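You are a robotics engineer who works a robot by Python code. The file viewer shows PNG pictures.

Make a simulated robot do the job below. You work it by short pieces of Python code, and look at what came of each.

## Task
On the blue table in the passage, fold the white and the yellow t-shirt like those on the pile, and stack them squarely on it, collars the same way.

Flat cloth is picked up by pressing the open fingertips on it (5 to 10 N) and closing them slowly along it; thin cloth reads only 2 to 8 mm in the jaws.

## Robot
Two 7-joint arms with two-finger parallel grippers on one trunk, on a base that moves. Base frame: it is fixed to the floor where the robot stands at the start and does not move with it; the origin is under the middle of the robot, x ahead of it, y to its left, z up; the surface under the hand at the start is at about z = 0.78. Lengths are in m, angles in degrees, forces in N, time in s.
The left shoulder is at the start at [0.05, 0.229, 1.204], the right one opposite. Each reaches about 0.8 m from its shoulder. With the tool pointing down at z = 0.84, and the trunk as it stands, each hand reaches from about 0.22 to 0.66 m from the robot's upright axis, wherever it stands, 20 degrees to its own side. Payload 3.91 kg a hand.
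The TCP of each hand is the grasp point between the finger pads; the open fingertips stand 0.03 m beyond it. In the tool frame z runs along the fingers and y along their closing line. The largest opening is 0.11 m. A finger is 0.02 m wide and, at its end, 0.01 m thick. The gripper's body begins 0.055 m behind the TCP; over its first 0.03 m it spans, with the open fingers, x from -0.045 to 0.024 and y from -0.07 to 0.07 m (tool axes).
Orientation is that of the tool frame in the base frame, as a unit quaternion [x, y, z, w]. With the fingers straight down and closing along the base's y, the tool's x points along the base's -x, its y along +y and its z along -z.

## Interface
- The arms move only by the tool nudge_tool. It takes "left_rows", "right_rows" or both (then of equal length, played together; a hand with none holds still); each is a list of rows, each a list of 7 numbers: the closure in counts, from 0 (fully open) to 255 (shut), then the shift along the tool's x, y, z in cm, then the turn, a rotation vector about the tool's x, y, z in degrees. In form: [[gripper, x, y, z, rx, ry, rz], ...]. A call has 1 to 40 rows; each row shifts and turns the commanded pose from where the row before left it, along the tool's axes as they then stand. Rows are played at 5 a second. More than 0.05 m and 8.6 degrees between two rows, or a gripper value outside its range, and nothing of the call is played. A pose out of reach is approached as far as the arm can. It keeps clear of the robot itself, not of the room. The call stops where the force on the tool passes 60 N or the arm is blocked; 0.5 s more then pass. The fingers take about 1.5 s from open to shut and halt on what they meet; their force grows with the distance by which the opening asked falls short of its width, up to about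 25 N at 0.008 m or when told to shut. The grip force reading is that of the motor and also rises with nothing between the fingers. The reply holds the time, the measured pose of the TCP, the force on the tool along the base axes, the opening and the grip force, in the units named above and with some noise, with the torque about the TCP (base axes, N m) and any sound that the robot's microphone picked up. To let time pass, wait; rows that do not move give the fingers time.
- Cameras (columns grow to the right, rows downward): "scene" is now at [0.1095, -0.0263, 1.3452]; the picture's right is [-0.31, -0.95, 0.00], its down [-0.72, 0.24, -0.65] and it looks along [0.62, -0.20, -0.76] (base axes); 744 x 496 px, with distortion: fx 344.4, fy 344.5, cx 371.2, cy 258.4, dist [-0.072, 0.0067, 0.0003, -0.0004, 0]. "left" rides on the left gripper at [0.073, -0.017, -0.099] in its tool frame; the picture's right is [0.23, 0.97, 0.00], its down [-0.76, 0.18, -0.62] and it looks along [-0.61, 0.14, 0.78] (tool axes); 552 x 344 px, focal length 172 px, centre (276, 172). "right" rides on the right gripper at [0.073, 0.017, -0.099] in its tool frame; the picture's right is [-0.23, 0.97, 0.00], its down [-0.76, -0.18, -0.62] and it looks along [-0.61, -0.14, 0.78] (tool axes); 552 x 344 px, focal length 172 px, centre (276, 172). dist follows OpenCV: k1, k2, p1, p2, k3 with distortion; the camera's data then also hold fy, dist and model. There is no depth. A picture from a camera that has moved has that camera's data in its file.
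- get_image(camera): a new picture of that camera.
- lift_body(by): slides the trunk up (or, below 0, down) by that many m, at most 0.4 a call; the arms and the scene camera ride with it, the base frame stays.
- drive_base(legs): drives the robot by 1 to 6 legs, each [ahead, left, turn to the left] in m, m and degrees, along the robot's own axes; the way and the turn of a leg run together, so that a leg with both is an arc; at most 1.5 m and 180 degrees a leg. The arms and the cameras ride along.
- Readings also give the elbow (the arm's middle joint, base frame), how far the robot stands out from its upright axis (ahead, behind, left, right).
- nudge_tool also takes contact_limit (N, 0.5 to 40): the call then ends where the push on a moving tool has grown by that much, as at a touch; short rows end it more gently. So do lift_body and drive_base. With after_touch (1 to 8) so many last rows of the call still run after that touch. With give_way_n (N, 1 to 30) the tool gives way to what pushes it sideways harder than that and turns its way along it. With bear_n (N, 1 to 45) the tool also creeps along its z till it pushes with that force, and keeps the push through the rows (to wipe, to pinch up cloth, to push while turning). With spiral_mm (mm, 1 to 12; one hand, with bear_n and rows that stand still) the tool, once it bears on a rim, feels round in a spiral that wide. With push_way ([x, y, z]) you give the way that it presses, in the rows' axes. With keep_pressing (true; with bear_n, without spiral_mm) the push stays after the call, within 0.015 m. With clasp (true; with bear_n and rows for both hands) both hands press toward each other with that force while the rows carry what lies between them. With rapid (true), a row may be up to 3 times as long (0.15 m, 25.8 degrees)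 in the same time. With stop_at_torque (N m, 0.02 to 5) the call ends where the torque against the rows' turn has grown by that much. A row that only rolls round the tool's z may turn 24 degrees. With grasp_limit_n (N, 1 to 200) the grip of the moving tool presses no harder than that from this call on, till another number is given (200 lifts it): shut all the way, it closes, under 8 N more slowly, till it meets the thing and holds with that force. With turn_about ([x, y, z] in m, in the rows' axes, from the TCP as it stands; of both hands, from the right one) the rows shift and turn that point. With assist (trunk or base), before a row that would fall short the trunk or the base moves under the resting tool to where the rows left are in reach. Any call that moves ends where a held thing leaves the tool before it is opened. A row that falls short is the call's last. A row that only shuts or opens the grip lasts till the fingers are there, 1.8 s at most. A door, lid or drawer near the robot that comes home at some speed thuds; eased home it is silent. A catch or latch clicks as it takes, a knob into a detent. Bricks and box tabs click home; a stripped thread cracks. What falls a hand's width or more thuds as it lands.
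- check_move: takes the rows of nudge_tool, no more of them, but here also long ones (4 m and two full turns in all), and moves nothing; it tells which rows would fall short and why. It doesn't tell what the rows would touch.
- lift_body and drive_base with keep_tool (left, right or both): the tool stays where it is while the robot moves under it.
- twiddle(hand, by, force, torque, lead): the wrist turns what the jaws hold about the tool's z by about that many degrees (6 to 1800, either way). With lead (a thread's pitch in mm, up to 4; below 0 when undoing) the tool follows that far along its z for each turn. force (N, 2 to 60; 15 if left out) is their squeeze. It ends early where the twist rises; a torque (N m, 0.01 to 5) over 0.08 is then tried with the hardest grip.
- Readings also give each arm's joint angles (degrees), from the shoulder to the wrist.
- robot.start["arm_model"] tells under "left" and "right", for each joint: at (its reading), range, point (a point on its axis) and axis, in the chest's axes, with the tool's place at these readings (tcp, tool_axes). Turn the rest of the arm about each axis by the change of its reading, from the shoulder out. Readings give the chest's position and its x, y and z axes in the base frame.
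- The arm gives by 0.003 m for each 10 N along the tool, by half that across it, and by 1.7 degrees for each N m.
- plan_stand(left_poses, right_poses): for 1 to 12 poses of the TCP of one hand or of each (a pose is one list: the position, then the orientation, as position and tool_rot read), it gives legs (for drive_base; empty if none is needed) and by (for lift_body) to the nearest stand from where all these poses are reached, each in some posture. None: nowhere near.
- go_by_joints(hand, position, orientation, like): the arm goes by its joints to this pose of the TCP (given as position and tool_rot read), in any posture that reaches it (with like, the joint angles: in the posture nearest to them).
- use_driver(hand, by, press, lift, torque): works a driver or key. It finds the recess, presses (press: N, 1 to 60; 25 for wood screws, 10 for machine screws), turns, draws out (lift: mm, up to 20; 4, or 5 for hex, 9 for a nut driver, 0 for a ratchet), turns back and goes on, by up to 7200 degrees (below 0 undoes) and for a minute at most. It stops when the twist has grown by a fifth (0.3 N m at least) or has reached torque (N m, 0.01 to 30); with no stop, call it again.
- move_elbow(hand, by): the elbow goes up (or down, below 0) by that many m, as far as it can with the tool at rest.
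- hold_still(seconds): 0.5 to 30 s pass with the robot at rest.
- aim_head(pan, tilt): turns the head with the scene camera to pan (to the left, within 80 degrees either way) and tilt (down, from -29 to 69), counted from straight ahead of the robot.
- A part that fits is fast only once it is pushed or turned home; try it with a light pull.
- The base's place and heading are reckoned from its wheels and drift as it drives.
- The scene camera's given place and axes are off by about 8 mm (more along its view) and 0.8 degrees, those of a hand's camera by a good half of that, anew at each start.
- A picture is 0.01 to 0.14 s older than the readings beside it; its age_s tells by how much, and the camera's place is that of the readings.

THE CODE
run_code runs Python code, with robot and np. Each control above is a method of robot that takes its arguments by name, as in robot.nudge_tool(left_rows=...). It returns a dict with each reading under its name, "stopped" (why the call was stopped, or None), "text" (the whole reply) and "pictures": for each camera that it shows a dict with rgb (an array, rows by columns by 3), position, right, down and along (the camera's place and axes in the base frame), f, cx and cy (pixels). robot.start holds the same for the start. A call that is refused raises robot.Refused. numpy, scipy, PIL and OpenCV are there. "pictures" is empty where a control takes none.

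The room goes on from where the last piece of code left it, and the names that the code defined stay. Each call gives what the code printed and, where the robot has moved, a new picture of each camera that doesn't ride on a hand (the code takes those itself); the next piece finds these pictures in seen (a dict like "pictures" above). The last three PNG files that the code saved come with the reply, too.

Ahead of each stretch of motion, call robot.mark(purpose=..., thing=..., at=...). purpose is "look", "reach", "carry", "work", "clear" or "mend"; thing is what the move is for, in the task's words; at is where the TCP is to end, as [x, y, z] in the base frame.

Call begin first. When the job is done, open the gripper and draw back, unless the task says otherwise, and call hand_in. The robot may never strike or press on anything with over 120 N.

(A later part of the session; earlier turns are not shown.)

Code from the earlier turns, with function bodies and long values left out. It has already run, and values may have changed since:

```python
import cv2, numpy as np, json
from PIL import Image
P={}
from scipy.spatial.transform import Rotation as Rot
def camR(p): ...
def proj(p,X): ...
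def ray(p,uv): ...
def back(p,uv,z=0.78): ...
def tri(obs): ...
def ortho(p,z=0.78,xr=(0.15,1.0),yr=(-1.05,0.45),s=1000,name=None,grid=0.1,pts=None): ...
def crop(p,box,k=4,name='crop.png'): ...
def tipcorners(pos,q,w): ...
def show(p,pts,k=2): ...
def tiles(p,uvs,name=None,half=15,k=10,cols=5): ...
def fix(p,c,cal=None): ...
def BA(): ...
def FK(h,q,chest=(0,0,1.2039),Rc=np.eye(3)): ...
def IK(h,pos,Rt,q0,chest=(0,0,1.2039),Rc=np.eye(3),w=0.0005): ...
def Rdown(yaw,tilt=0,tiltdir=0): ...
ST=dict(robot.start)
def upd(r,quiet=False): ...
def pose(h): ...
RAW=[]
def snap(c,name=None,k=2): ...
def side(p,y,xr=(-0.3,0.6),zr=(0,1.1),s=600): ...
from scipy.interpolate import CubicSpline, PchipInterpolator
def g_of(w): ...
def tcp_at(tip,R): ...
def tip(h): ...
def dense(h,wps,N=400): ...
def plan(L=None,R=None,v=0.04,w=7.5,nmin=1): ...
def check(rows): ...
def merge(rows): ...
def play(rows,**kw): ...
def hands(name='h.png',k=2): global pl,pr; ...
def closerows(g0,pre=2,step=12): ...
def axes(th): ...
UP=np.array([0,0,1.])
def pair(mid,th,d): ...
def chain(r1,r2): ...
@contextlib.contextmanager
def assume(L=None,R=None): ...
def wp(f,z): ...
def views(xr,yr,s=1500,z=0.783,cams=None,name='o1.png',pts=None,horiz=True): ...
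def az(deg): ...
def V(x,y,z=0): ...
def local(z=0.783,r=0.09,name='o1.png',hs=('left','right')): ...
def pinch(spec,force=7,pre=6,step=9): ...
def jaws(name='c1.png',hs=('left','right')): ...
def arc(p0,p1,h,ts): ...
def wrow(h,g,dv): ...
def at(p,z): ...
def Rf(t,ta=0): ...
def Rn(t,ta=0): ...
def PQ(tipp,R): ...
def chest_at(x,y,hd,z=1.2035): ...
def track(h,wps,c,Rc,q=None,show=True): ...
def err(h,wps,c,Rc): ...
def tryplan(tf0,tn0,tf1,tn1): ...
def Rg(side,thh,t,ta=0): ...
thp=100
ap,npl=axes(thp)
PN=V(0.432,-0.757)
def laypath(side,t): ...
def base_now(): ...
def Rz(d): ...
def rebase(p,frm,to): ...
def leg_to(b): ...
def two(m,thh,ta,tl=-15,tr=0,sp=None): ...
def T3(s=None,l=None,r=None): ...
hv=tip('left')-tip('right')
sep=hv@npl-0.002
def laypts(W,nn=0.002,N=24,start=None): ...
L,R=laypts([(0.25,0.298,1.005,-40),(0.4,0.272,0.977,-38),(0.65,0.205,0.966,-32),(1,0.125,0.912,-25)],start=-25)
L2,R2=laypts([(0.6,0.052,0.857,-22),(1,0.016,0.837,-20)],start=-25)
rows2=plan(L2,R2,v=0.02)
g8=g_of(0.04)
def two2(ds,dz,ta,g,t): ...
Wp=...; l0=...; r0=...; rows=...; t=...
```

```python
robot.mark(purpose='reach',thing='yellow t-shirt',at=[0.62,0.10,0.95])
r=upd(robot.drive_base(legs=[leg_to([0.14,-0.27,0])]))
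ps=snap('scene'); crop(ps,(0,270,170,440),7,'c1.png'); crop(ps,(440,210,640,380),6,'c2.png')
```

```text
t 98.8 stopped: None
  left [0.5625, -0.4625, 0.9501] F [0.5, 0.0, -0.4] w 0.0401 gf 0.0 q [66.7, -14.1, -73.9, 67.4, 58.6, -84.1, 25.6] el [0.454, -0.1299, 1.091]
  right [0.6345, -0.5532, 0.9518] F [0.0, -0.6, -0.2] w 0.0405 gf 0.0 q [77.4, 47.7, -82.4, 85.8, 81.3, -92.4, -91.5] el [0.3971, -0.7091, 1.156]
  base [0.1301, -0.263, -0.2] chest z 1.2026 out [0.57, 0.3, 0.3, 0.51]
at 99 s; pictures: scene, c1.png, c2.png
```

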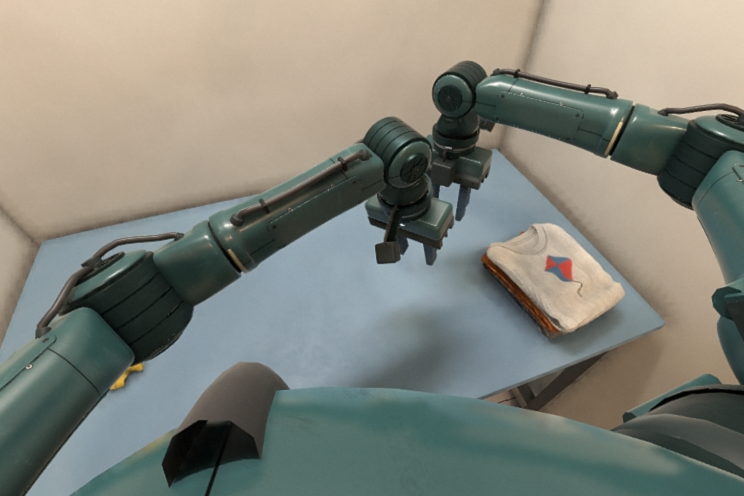

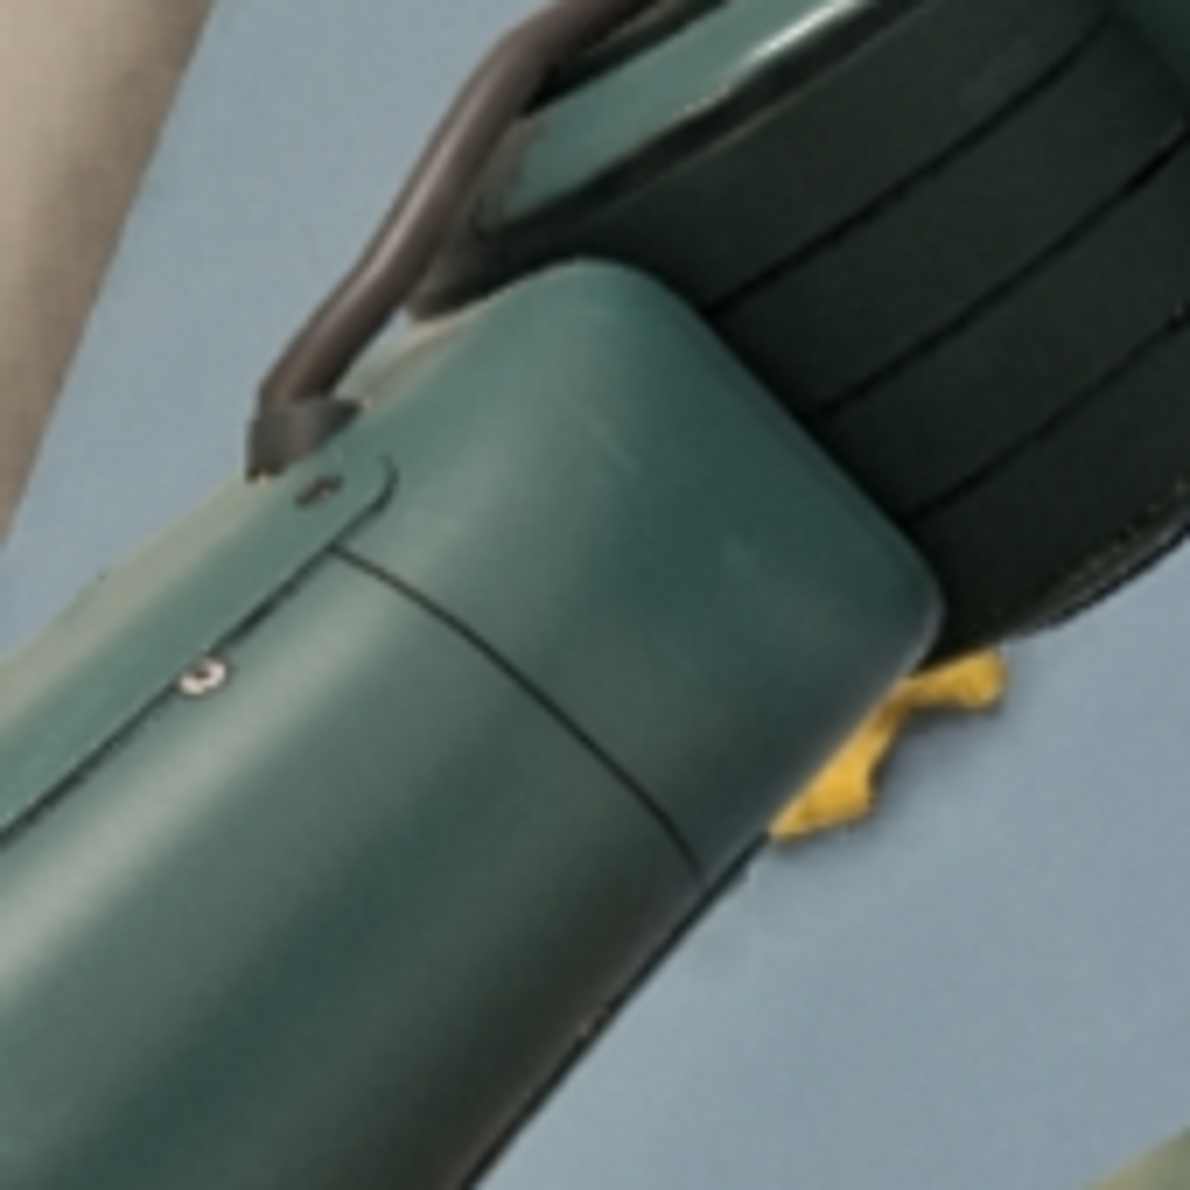

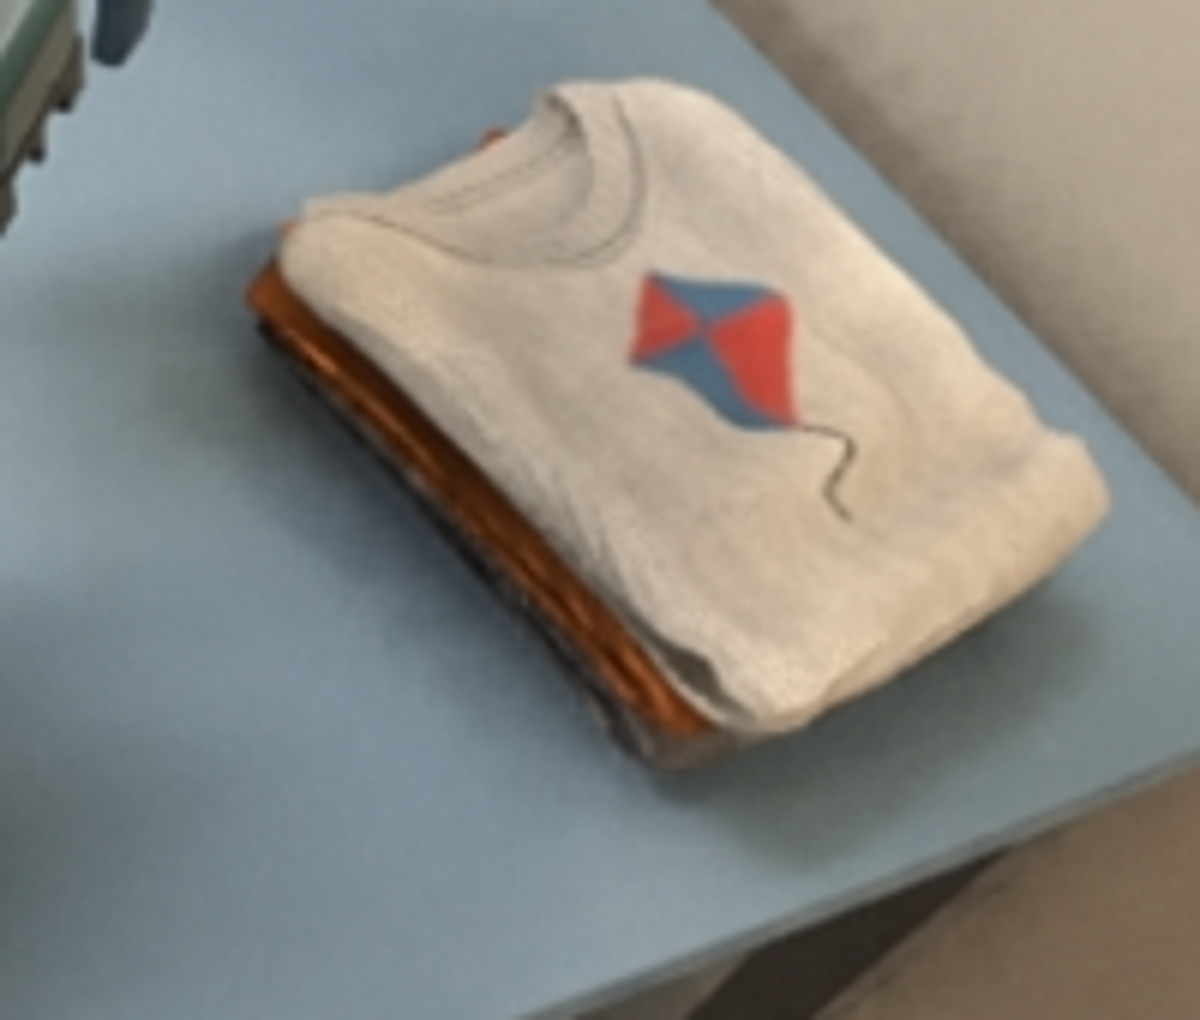

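```python
def ymask(rgb):
    h=cv2.cvtColor(rgb,cv2.COLOR_RGB2HSV)
    return (h[...,0]>=17)&(h[...,0]<=32)&(h[...,1]>110)&(h[...,2]>50)
allp=[('scene',P['scene']),('left',P['left']),('right',P['right'])]+RAW
cand=[]
for i,(c,p) in enumerate(allp):
    m=ymask(p['rgb']); 
    if m.sum()>2500: cand.append((i,c,int(m.sum()),np.round(p['position'],2)))
for c in cand: print(c)
def ycrop(p,size=500):
    m=ymask(p['rgb']); n,lab,st,_=cv2.connectedComponentsWithStats(m.astype(np.uint8)); j=1+np.argmax(st[1:,4]); x,y,w,h=st[j,:4]
    s_=int(max(w,h)*1.1); cx,cy=x+w//2,y+h//2
    return np.array(Image.fromarray(p['rgb']).crop((cx-s_//2,cy-s_//2,cx+s_//2,cy+s_//2)).resize((size,size),Image.LANCZOS))
```

```text
(0, 'scene', 5111, array([ 0.11, -0.03,  1.35]))
(1, 'left', 2922, array([0.39, 0.05, 1.22]))
(2, 'right', 3314, array([ 0.29, -0.29,  1.16]))
(4, 'scene', 5083, array([ 0.11, -0.03,  1.34]))
(5, 'scene', 8582, array([ 0.26, -0.33,  1.34]))
(7, 'left', 4368, array([ 0.54, -0.25,  1.22]))
(18, 'scene', 8583, array([ 0.26, -0.33,  1.34]))
(19, 'left', 4712, array([ 0.38, -0.07,  0.92]))
(21, 'scene', 8593, array([ 0.26, -0.33,  1.34]))
(22, 'left', 4666, array([ 0.56, -0.03,  1.06]))
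(24, 'scene', 8523, array([ 0.26, -0.33,  1.34]))
(29, 'left', 10833, array([ 0.41, -0.21,  0.92]))
(31, 'scene', 3879, array([ 0.26, -0.33,  1.34]))
(32, 'left', 10575, array([ 0.41, -0.22,  0.92]))
(34, 'left', 9360, array([ 0.47, -0.14,  1.08]))
(36, 'scene', 7425, array([ 0.26, -0.33,  1.34]))
(39, 'scene', 7196, array([ 0.25, -0.34,  1.34]))
(46, 'scene', 6988, array([ 0.25, -0.34,  1.34]))
(47, 'left', 4006, array([ 0.66, -0.06,  0.99]))
(49, 'scene', 2647, array([ 0.25, -0.34,  1.34]))
(51, 'right', 4995, array([ 0.41, -0.31,  0.96]))
(53, 'right', 3536, array([ 0.41, -0.29,  0.92]))
(56, 'scene', 7253, array([ 0.25, -0.34,  1.34]))
at 99 s; pictures: none, as the robot has not moved
```

```python
ims=[ycrop(allp[i][1],750) for i in (0,5,1,7,34,51,29,19)]
Image.fromarray(np.vstack([np.hstack(ims[:2]),np.hstack(ims[2:4])])).save('c1.png')
Image.fromarray(np.vstack([np.hstack(ims[4:6]),np.hstack(ims[6:8])])).save('c2.png')
```

```text
at 99 s; pictures: c1.png, c2.png
```

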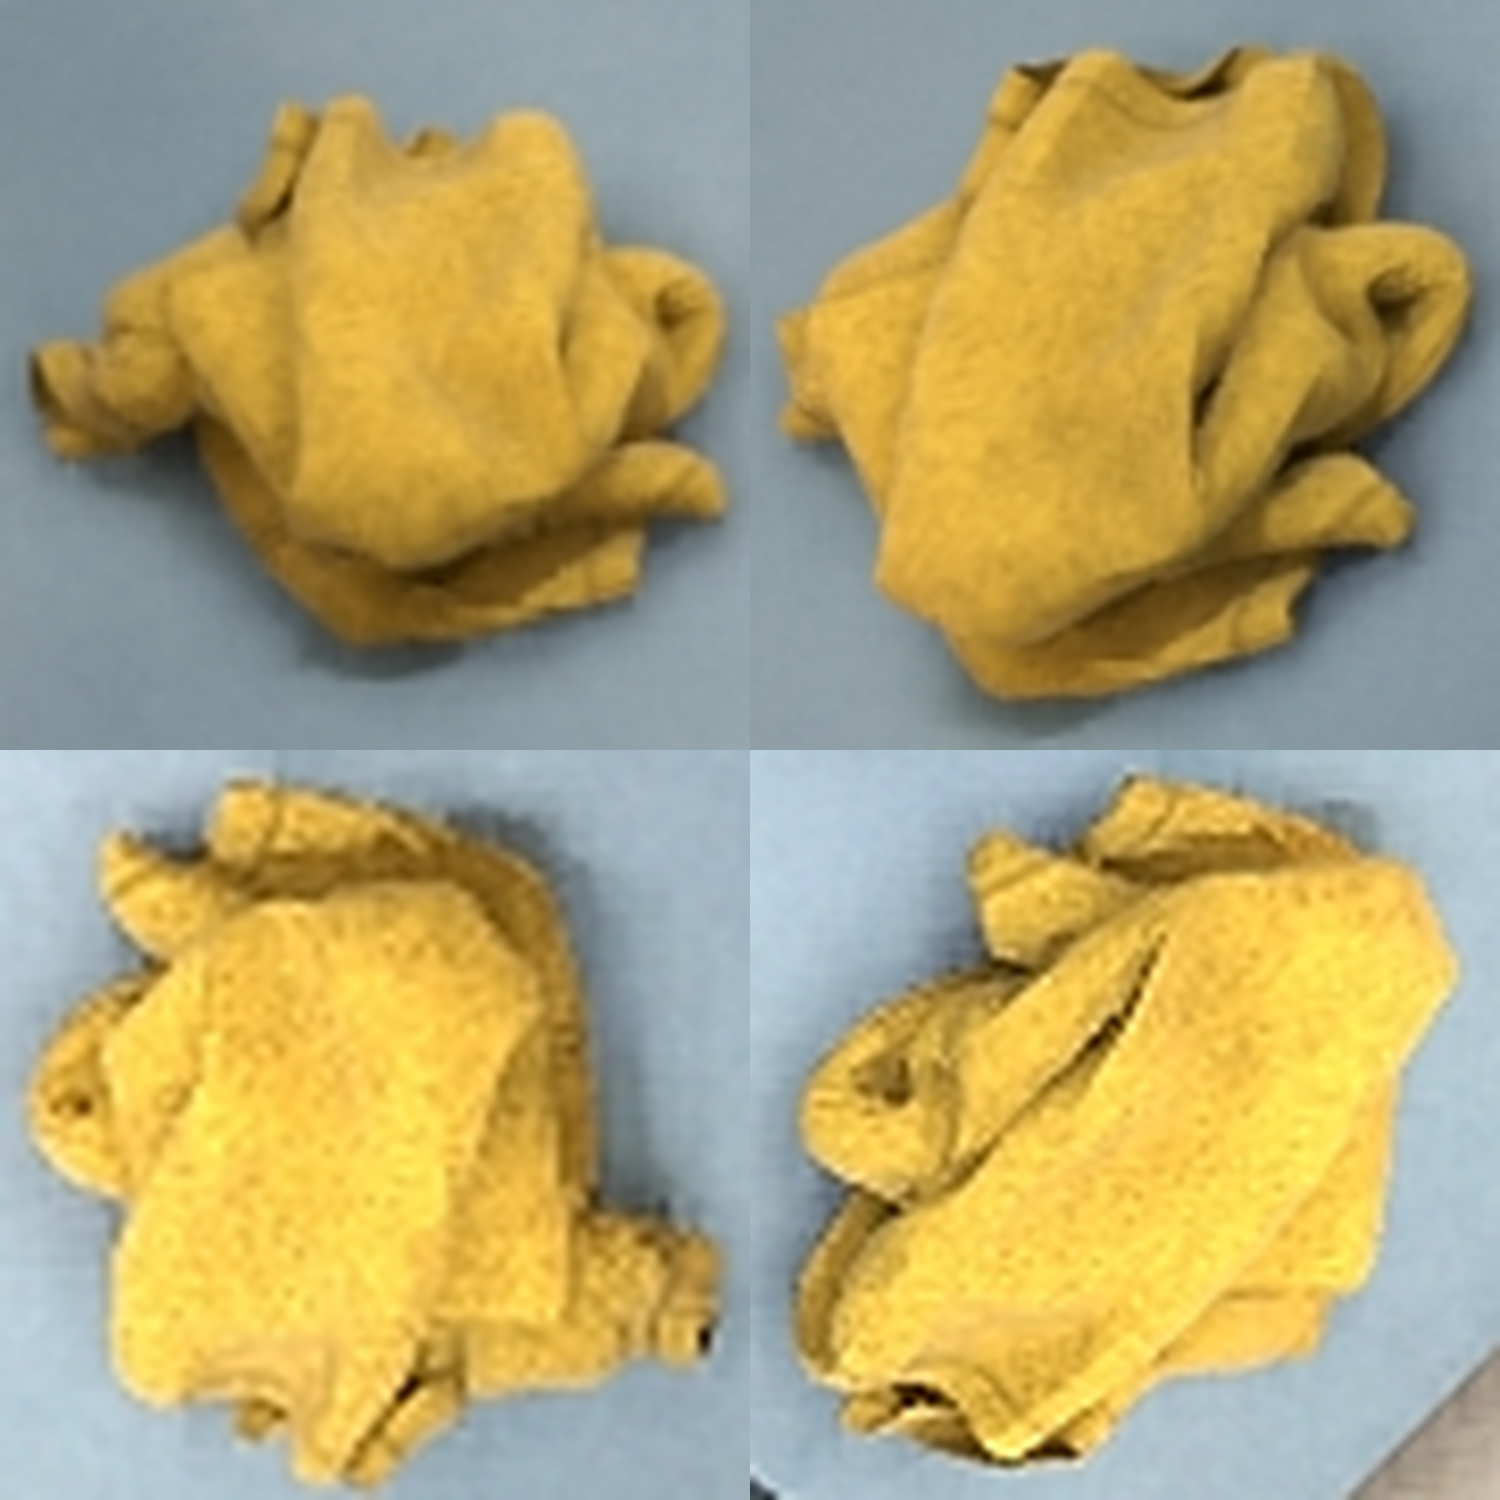

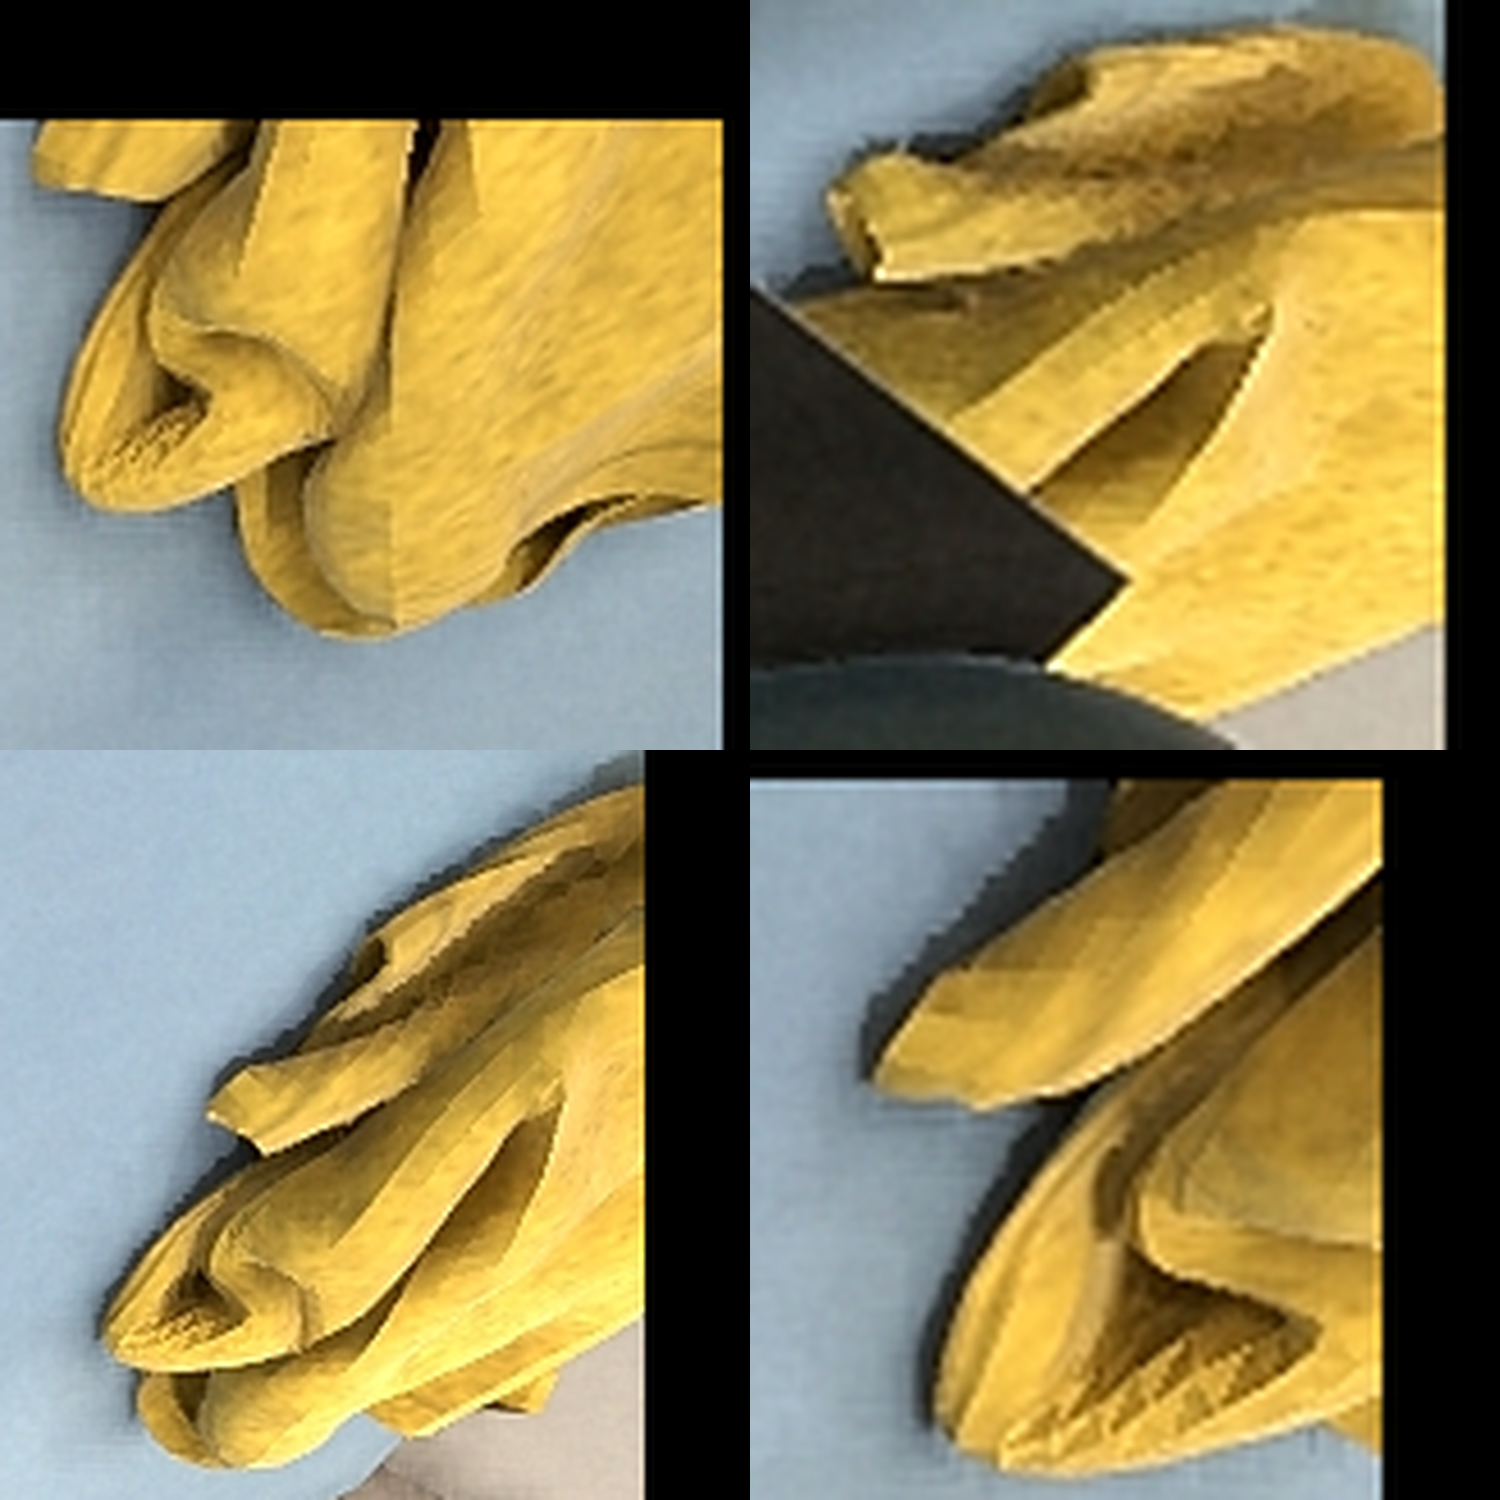

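```python
def chest(): return np.array(ST['chest position']),np.array(ST['chest axes']).T
def room(rows,verbose=True):
    """track the rows on the model; give the extreme y of elbow and hand, and the lowest/foremost points"""
    c,Rc=chest(); out={}
    for k,rr in rows.items():
        h=k.split('_')[0]; p,R=pose(h); q=np.array(ST[h+'_joint angles'],float); E=[];Hh=[];em=0;Q=[]
        for i,r in enumerate(rr):
            p=p+R@np.array(r[1:4])/100; R=R@Rot.from_rotvec(np.radians(r[4:])).as_matrix()
            if i%3==2 or i==len(rr)-1:
                q,e=IK(h,p,R,q,c,Rc,w=0.001); pts=FK(h,q,c,Rc)[2]; em=max(em,e); E.append(pts[3]); Q.append(q)
                Hh+=[p+R@np.array(v) for v in [(x,y,z) for x in (-.045,.03) for y in (-.075,.075) for z in (-.055,-.11)]+[(.095,0,-.1),(0,.06,.03),(0,-.06,.03)]]+[pts[5]+d*0.05 for d in np.r_[np.eye(3),-np.eye(3)]]
        E=np.array(E);Hh=np.array(Hh);Q=np.array(Q)
        if verbose: print('ROOM',h,'elbow y %.3f..%.3f zmin %.2f'%(E[:,1].min(),E[:,1].max(),E[:,2].min()),'hand y %.3f..%.3f xmax %.3f zmin %.3f'%(Hh[:,1].min(),Hh[:,1].max(),Hh[:,0].max(),Hh[:,2].min()),'ikerr %.2f'%em,'qend',np.round(q).astype(int))
        out[h]=(E,Hh,Q)
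    return out
g9=g_of(0.06)
L=[(0.5,V(0.58,-0.15,0.97),Rdown(145,5,-60),g9),(1,V(0.615,0.11,0.975),Rdown(180),0)]
rows=plan(L,None,v=0.048); t=check(rows); _=room(rows)
if 'every row' in t:
    robot.mark(purpose='reach',thing='yellow t-shirt',at=[0.615,0.11,1.0])
    play(rows); r=upd(robot.aim_head(pan=12,tilt=52),True); pl=snap('left'); ps=snap('scene')
    Image.fromarray(pl['rgb']).resize((552*3,344*3),Image.LANCZOS).save('h.png')
    views((0.5,0.85),(-0.03,0.3),s=2400,z=0.81,cams=(pl,ps))
```

```text
CHECK n= 14 every row is in reach
ROOM left elbow y -0.036..0.222 zmin 1.08 hand y -0.426..0.185 xmax 0.665 zmin 0.938 ikerr 0.00 qend [  63   59  -54   91   76 -102   26]
t 102.1 stopped: None
  left [0.6155, 0.1108, 1.0048] F [0.2, -0.3, -0.1] w 0.11 gf 0.1 q [65.3, 59.6, -56.9, 90.3, 77.6, -101.1, 25.8] el [0.342, 0.224, 1.1409]
  right [0.6344, -0.5533, 0.9517] F [0.2, -0.4, -0.2] w 0.0405 gf 0.1 q [77.4, 47.7, -82.4, 85.8, 81.3, -92.4, -91.5] el [0.3971, -0.7091, 1.156]
  > left joints allow a turn about the tool's z of: [200.0, -150.0]
  base [0.1301, -0.2629, -0.2] chest z 1.2023 out [0.57, 0.3, 0.56, 0.51]
at 103 s; pictures: scene, h.png, o1.png
```

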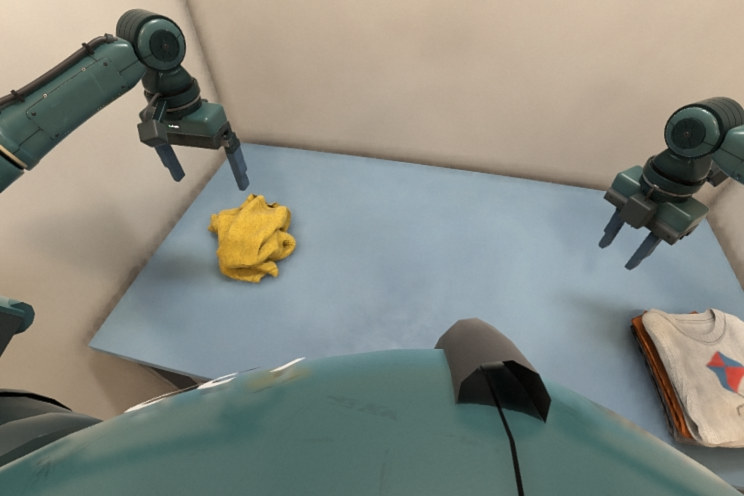

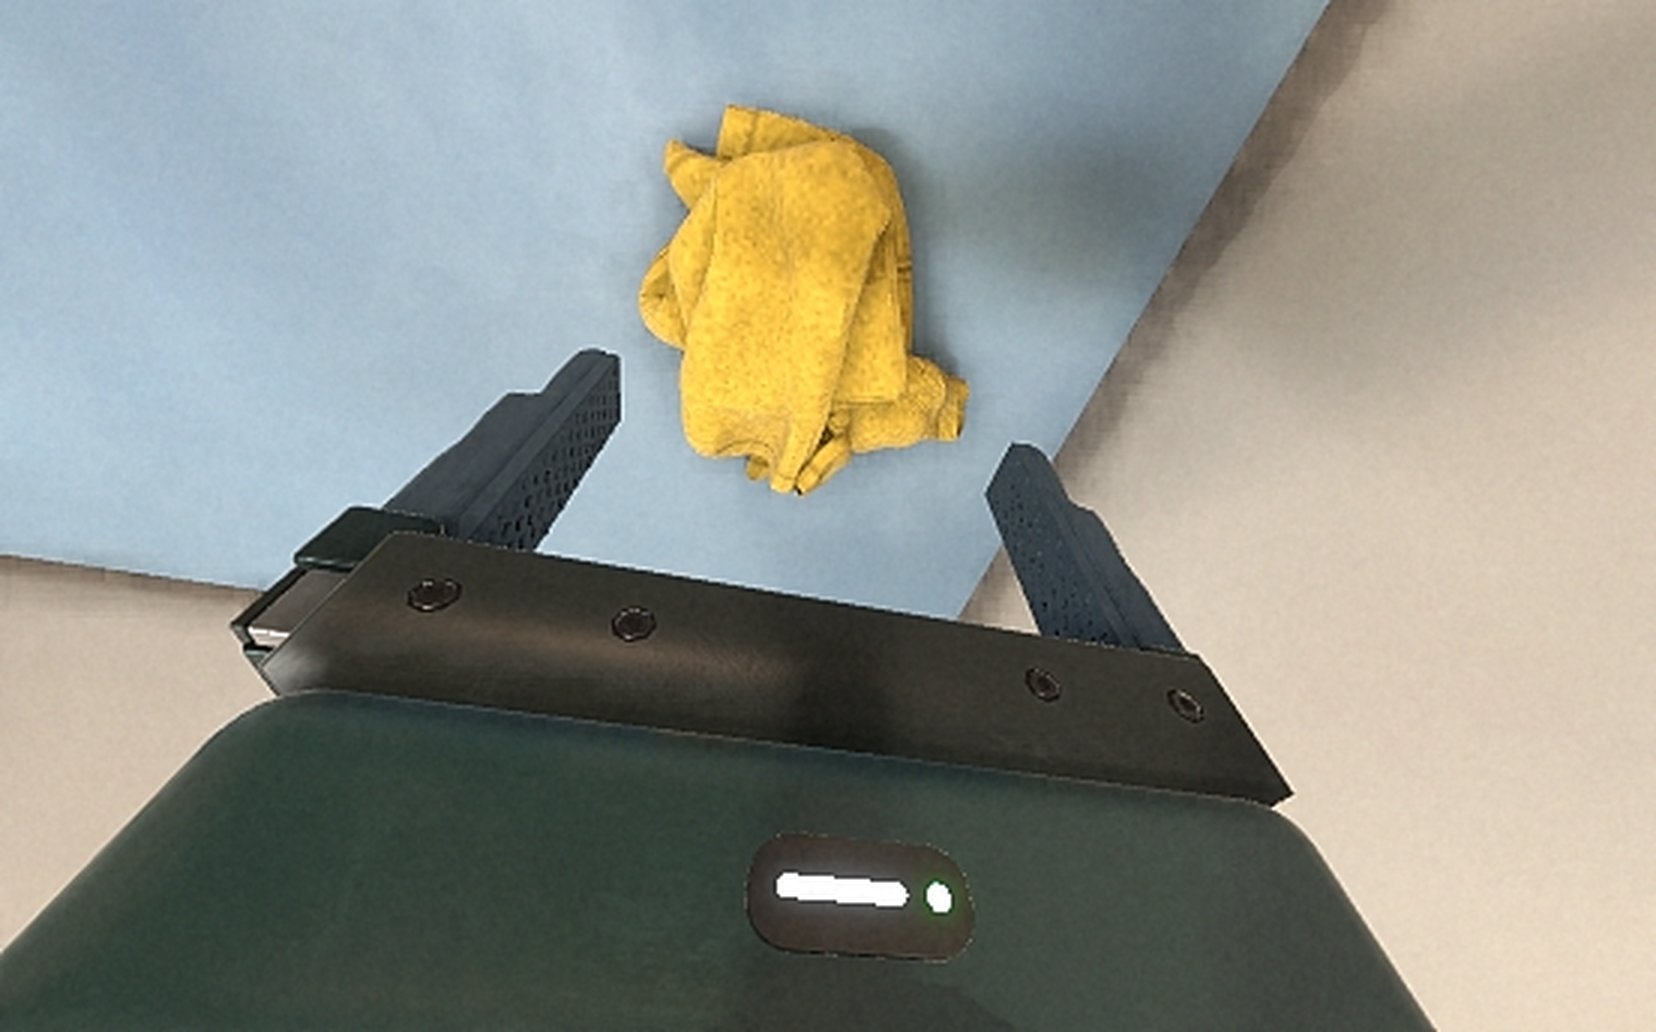

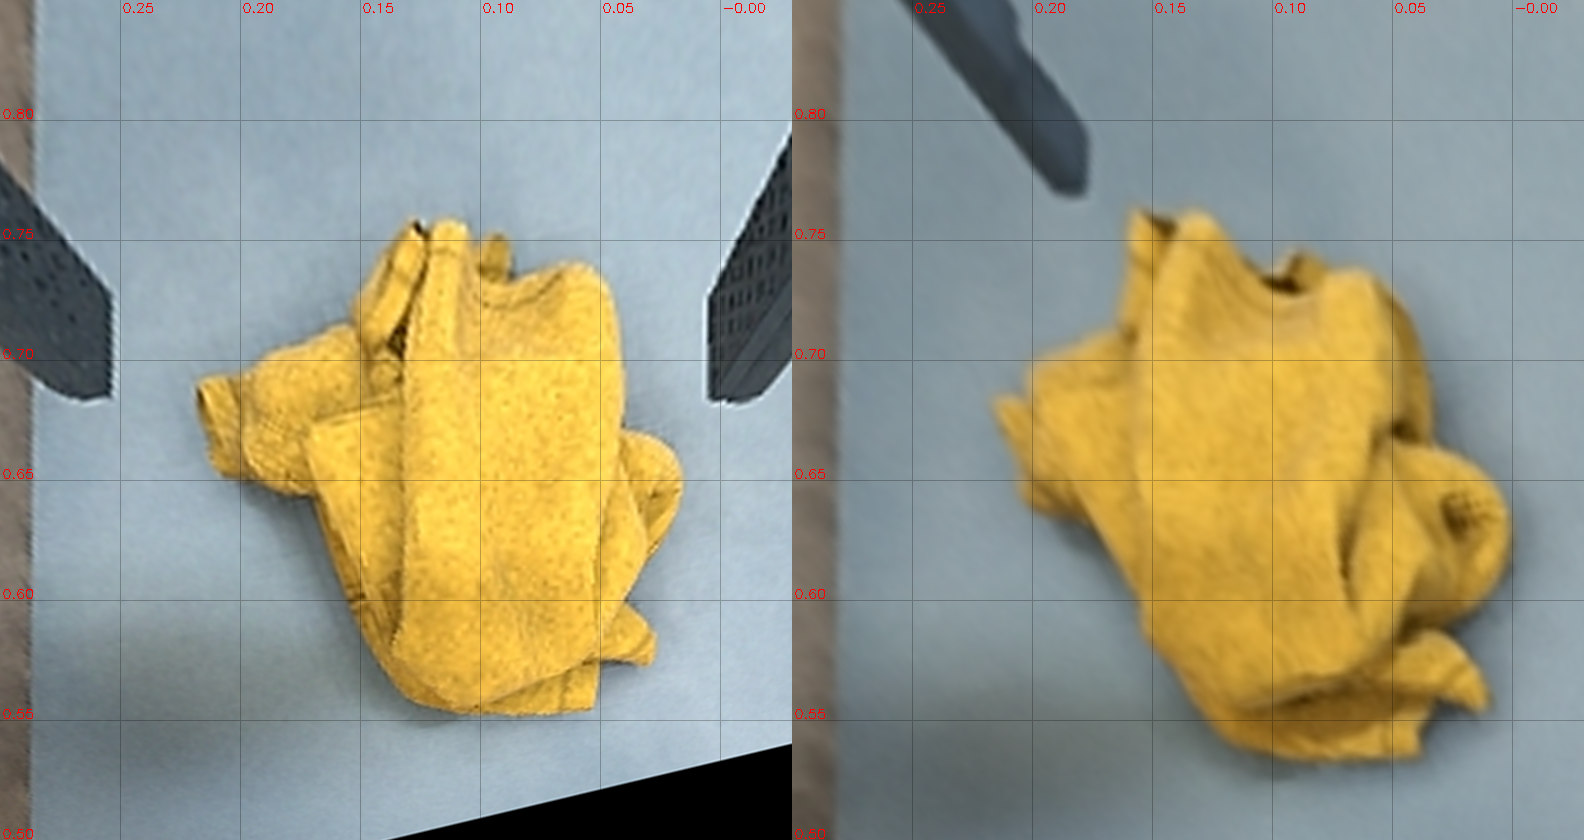

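```python
def o2w(px,py,xr,yr,s,z): return V(xr[1]-py/s,yr[1]-px/s,z)
def TO(a,b,xr=(0.5,0.85),yr=(-0.03,0.3),s=2400,z=0.81,cams=None):
    cams=cams or (pl,ps); w=int(round((yr[1]-yr[0])*s))
    X,e=tri([(cams[0],proj(cams[0],o2w(*a,xr,yr,s,z))),(cams[1],proj(cams[1],o2w(b[0]-w,b[1],xr,yr,s,z)))]); return X,np.round(np.array(e),1).tolist()
print('cuff corner',TO((595,709),(1420,756)))
print('lobe2',TO((654,662),(1490,712)))
print('collar',TO((196,382),(994,398)))
print('hem',TO((452,222),(1200,212)))
print('top near',TO((392,655),(1143,635)))
crop(pl,(205,20,335,130),11,'c1.png'); crop(ps,(200,185,310,295),11,'c2.png')
```

```text
cuff corner (array([0.553, 0.05 , 0.784]), [[1.7, -2.0], [1.5, -1.1]])
lobe2 (array([0.575, 0.022, 0.78 ]), [[1.4, -1.7], [1.2, -1.1]])
collar (array([0.694, 0.223, 0.801]), [[0.8, -0.6], [0.7, -0.5]])
hem (array([0.736, 0.11 , 0.838]), [[0.3, -0.6], [0.3, -0.6]])
top near (array([0.573, 0.135, 0.832]), [[1.6, -1.3], [1.2, -0.6]])
at 103 s; pictures: c1.png, c2.png
```

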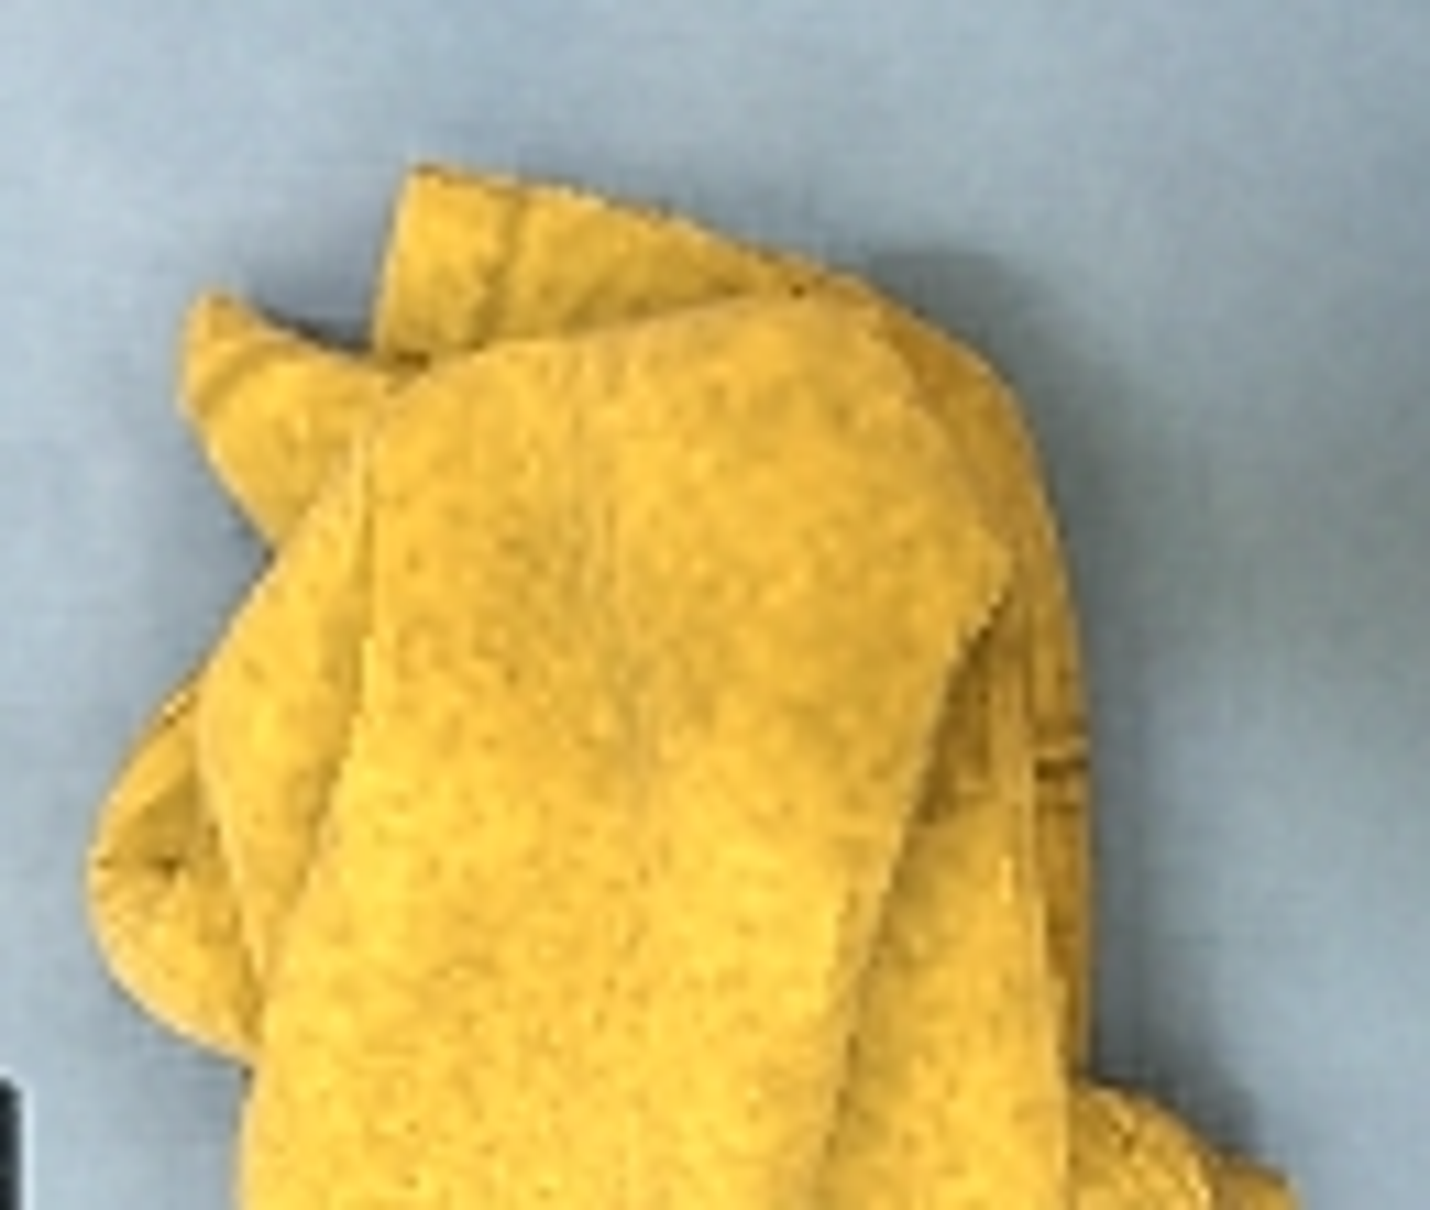

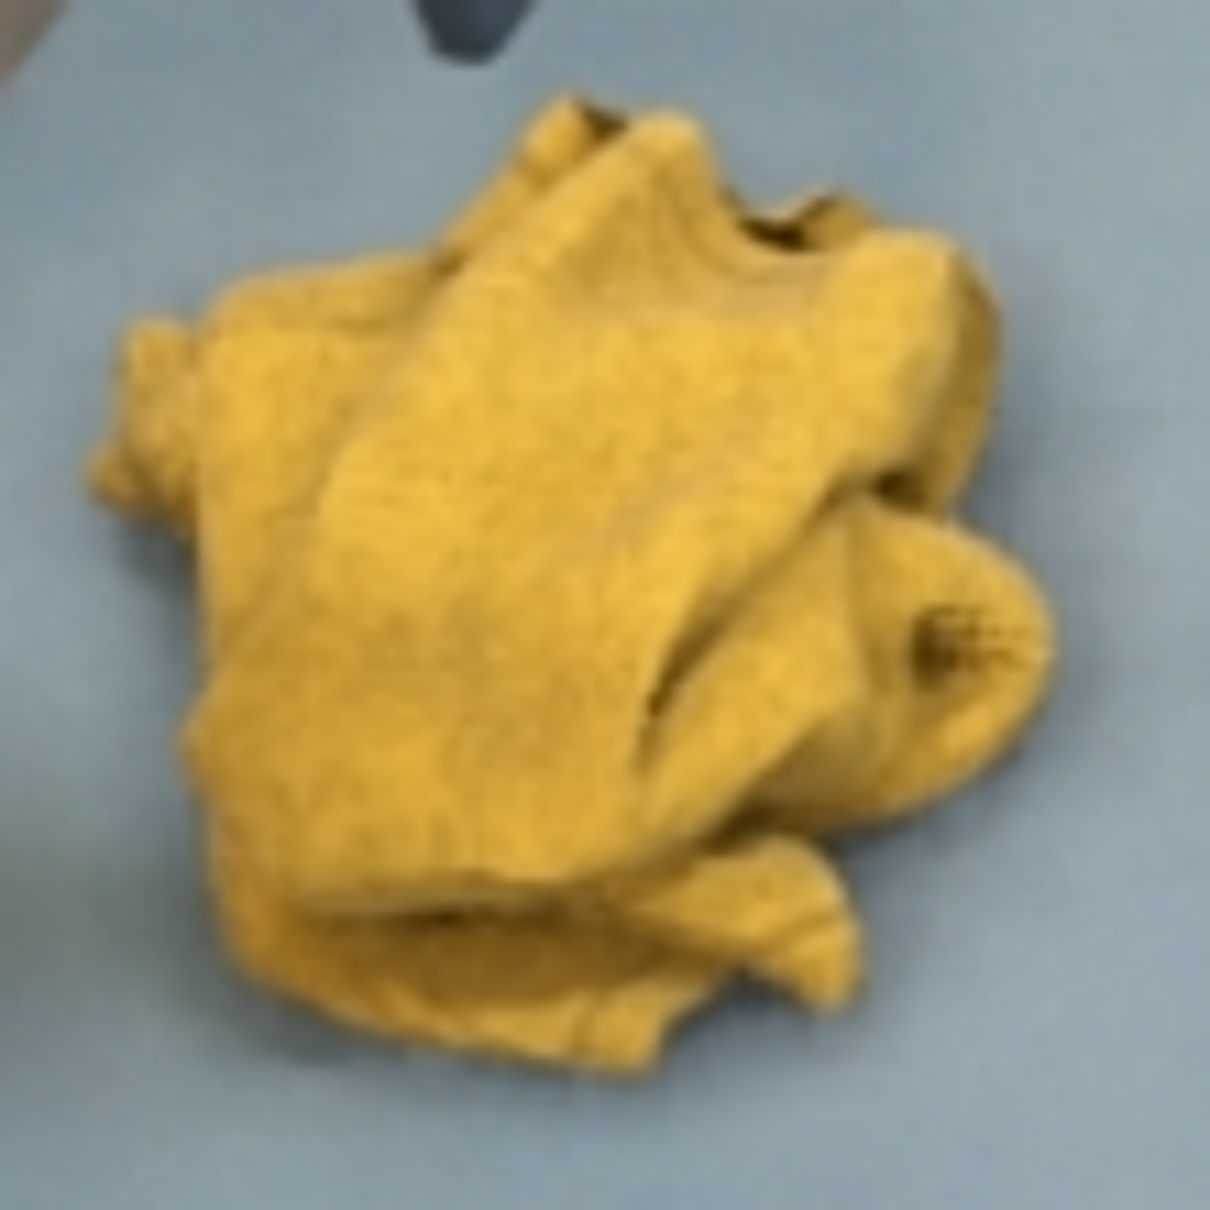

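```python
gy=g_of(0.036); Ry=Rdown(270,15,90)
L=[(0.6,V(0.565,0.045,0.89),Rdown(245,10,90),gy),(1,V(0.558,0.052,0.825),Ry,gy)]
rows=plan(L,None,v=0.045,w=8); t=check(rows); _=room(rows)
if 'every row' in t:
    robot.mark(purpose='reach',thing='yellow t-shirt',at=[0.558,0.054,0.815])
    play(rows); pl=snap('left'); ps=snap('scene')
    Image.fromarray(pl['rgb']).resize((552*3,344*3),Image.LANCZOS).save('h.png'); local(z=0.788,hs=('left',))
```

```text
CHECK n= 13 every row is in reach
ROOM left elbow y 0.194..0.224 zmin 1.06 hand y -0.075..0.162 xmax 0.660 zmin 0.825 ikerr 0.00 qend [ 44  51 -61 103  51 -98 135]
t 106.4 stopped: None
  left [0.5575, 0.0441, 0.8533] F [-0.2, 0.0, 0.6] w 0.0361 gf 0.0 q [45.9, 51.5, -63.2, 102.6, 52.1, -97.1, 135.6] el [0.336, 0.1962, 1.066]
  right [0.6344, -0.5532, 0.9517] F [0.3, -0.5, -0.4] w 0.0405 gf 0.0 q [77.3, 47.7, -82.4, 85.8, 81.2, -92.4, -91.5] el [0.3969, -0.709, 1.1569]
  > left joints allow a turn about the tool's z of: [320.0, -60.0]
  base [0.1301, -0.2629, -0.2] chest z 1.203 out [0.57, 0.3, 0.53, 0.51]
at 107 s; pictures: scene, h.png, o1.png
```

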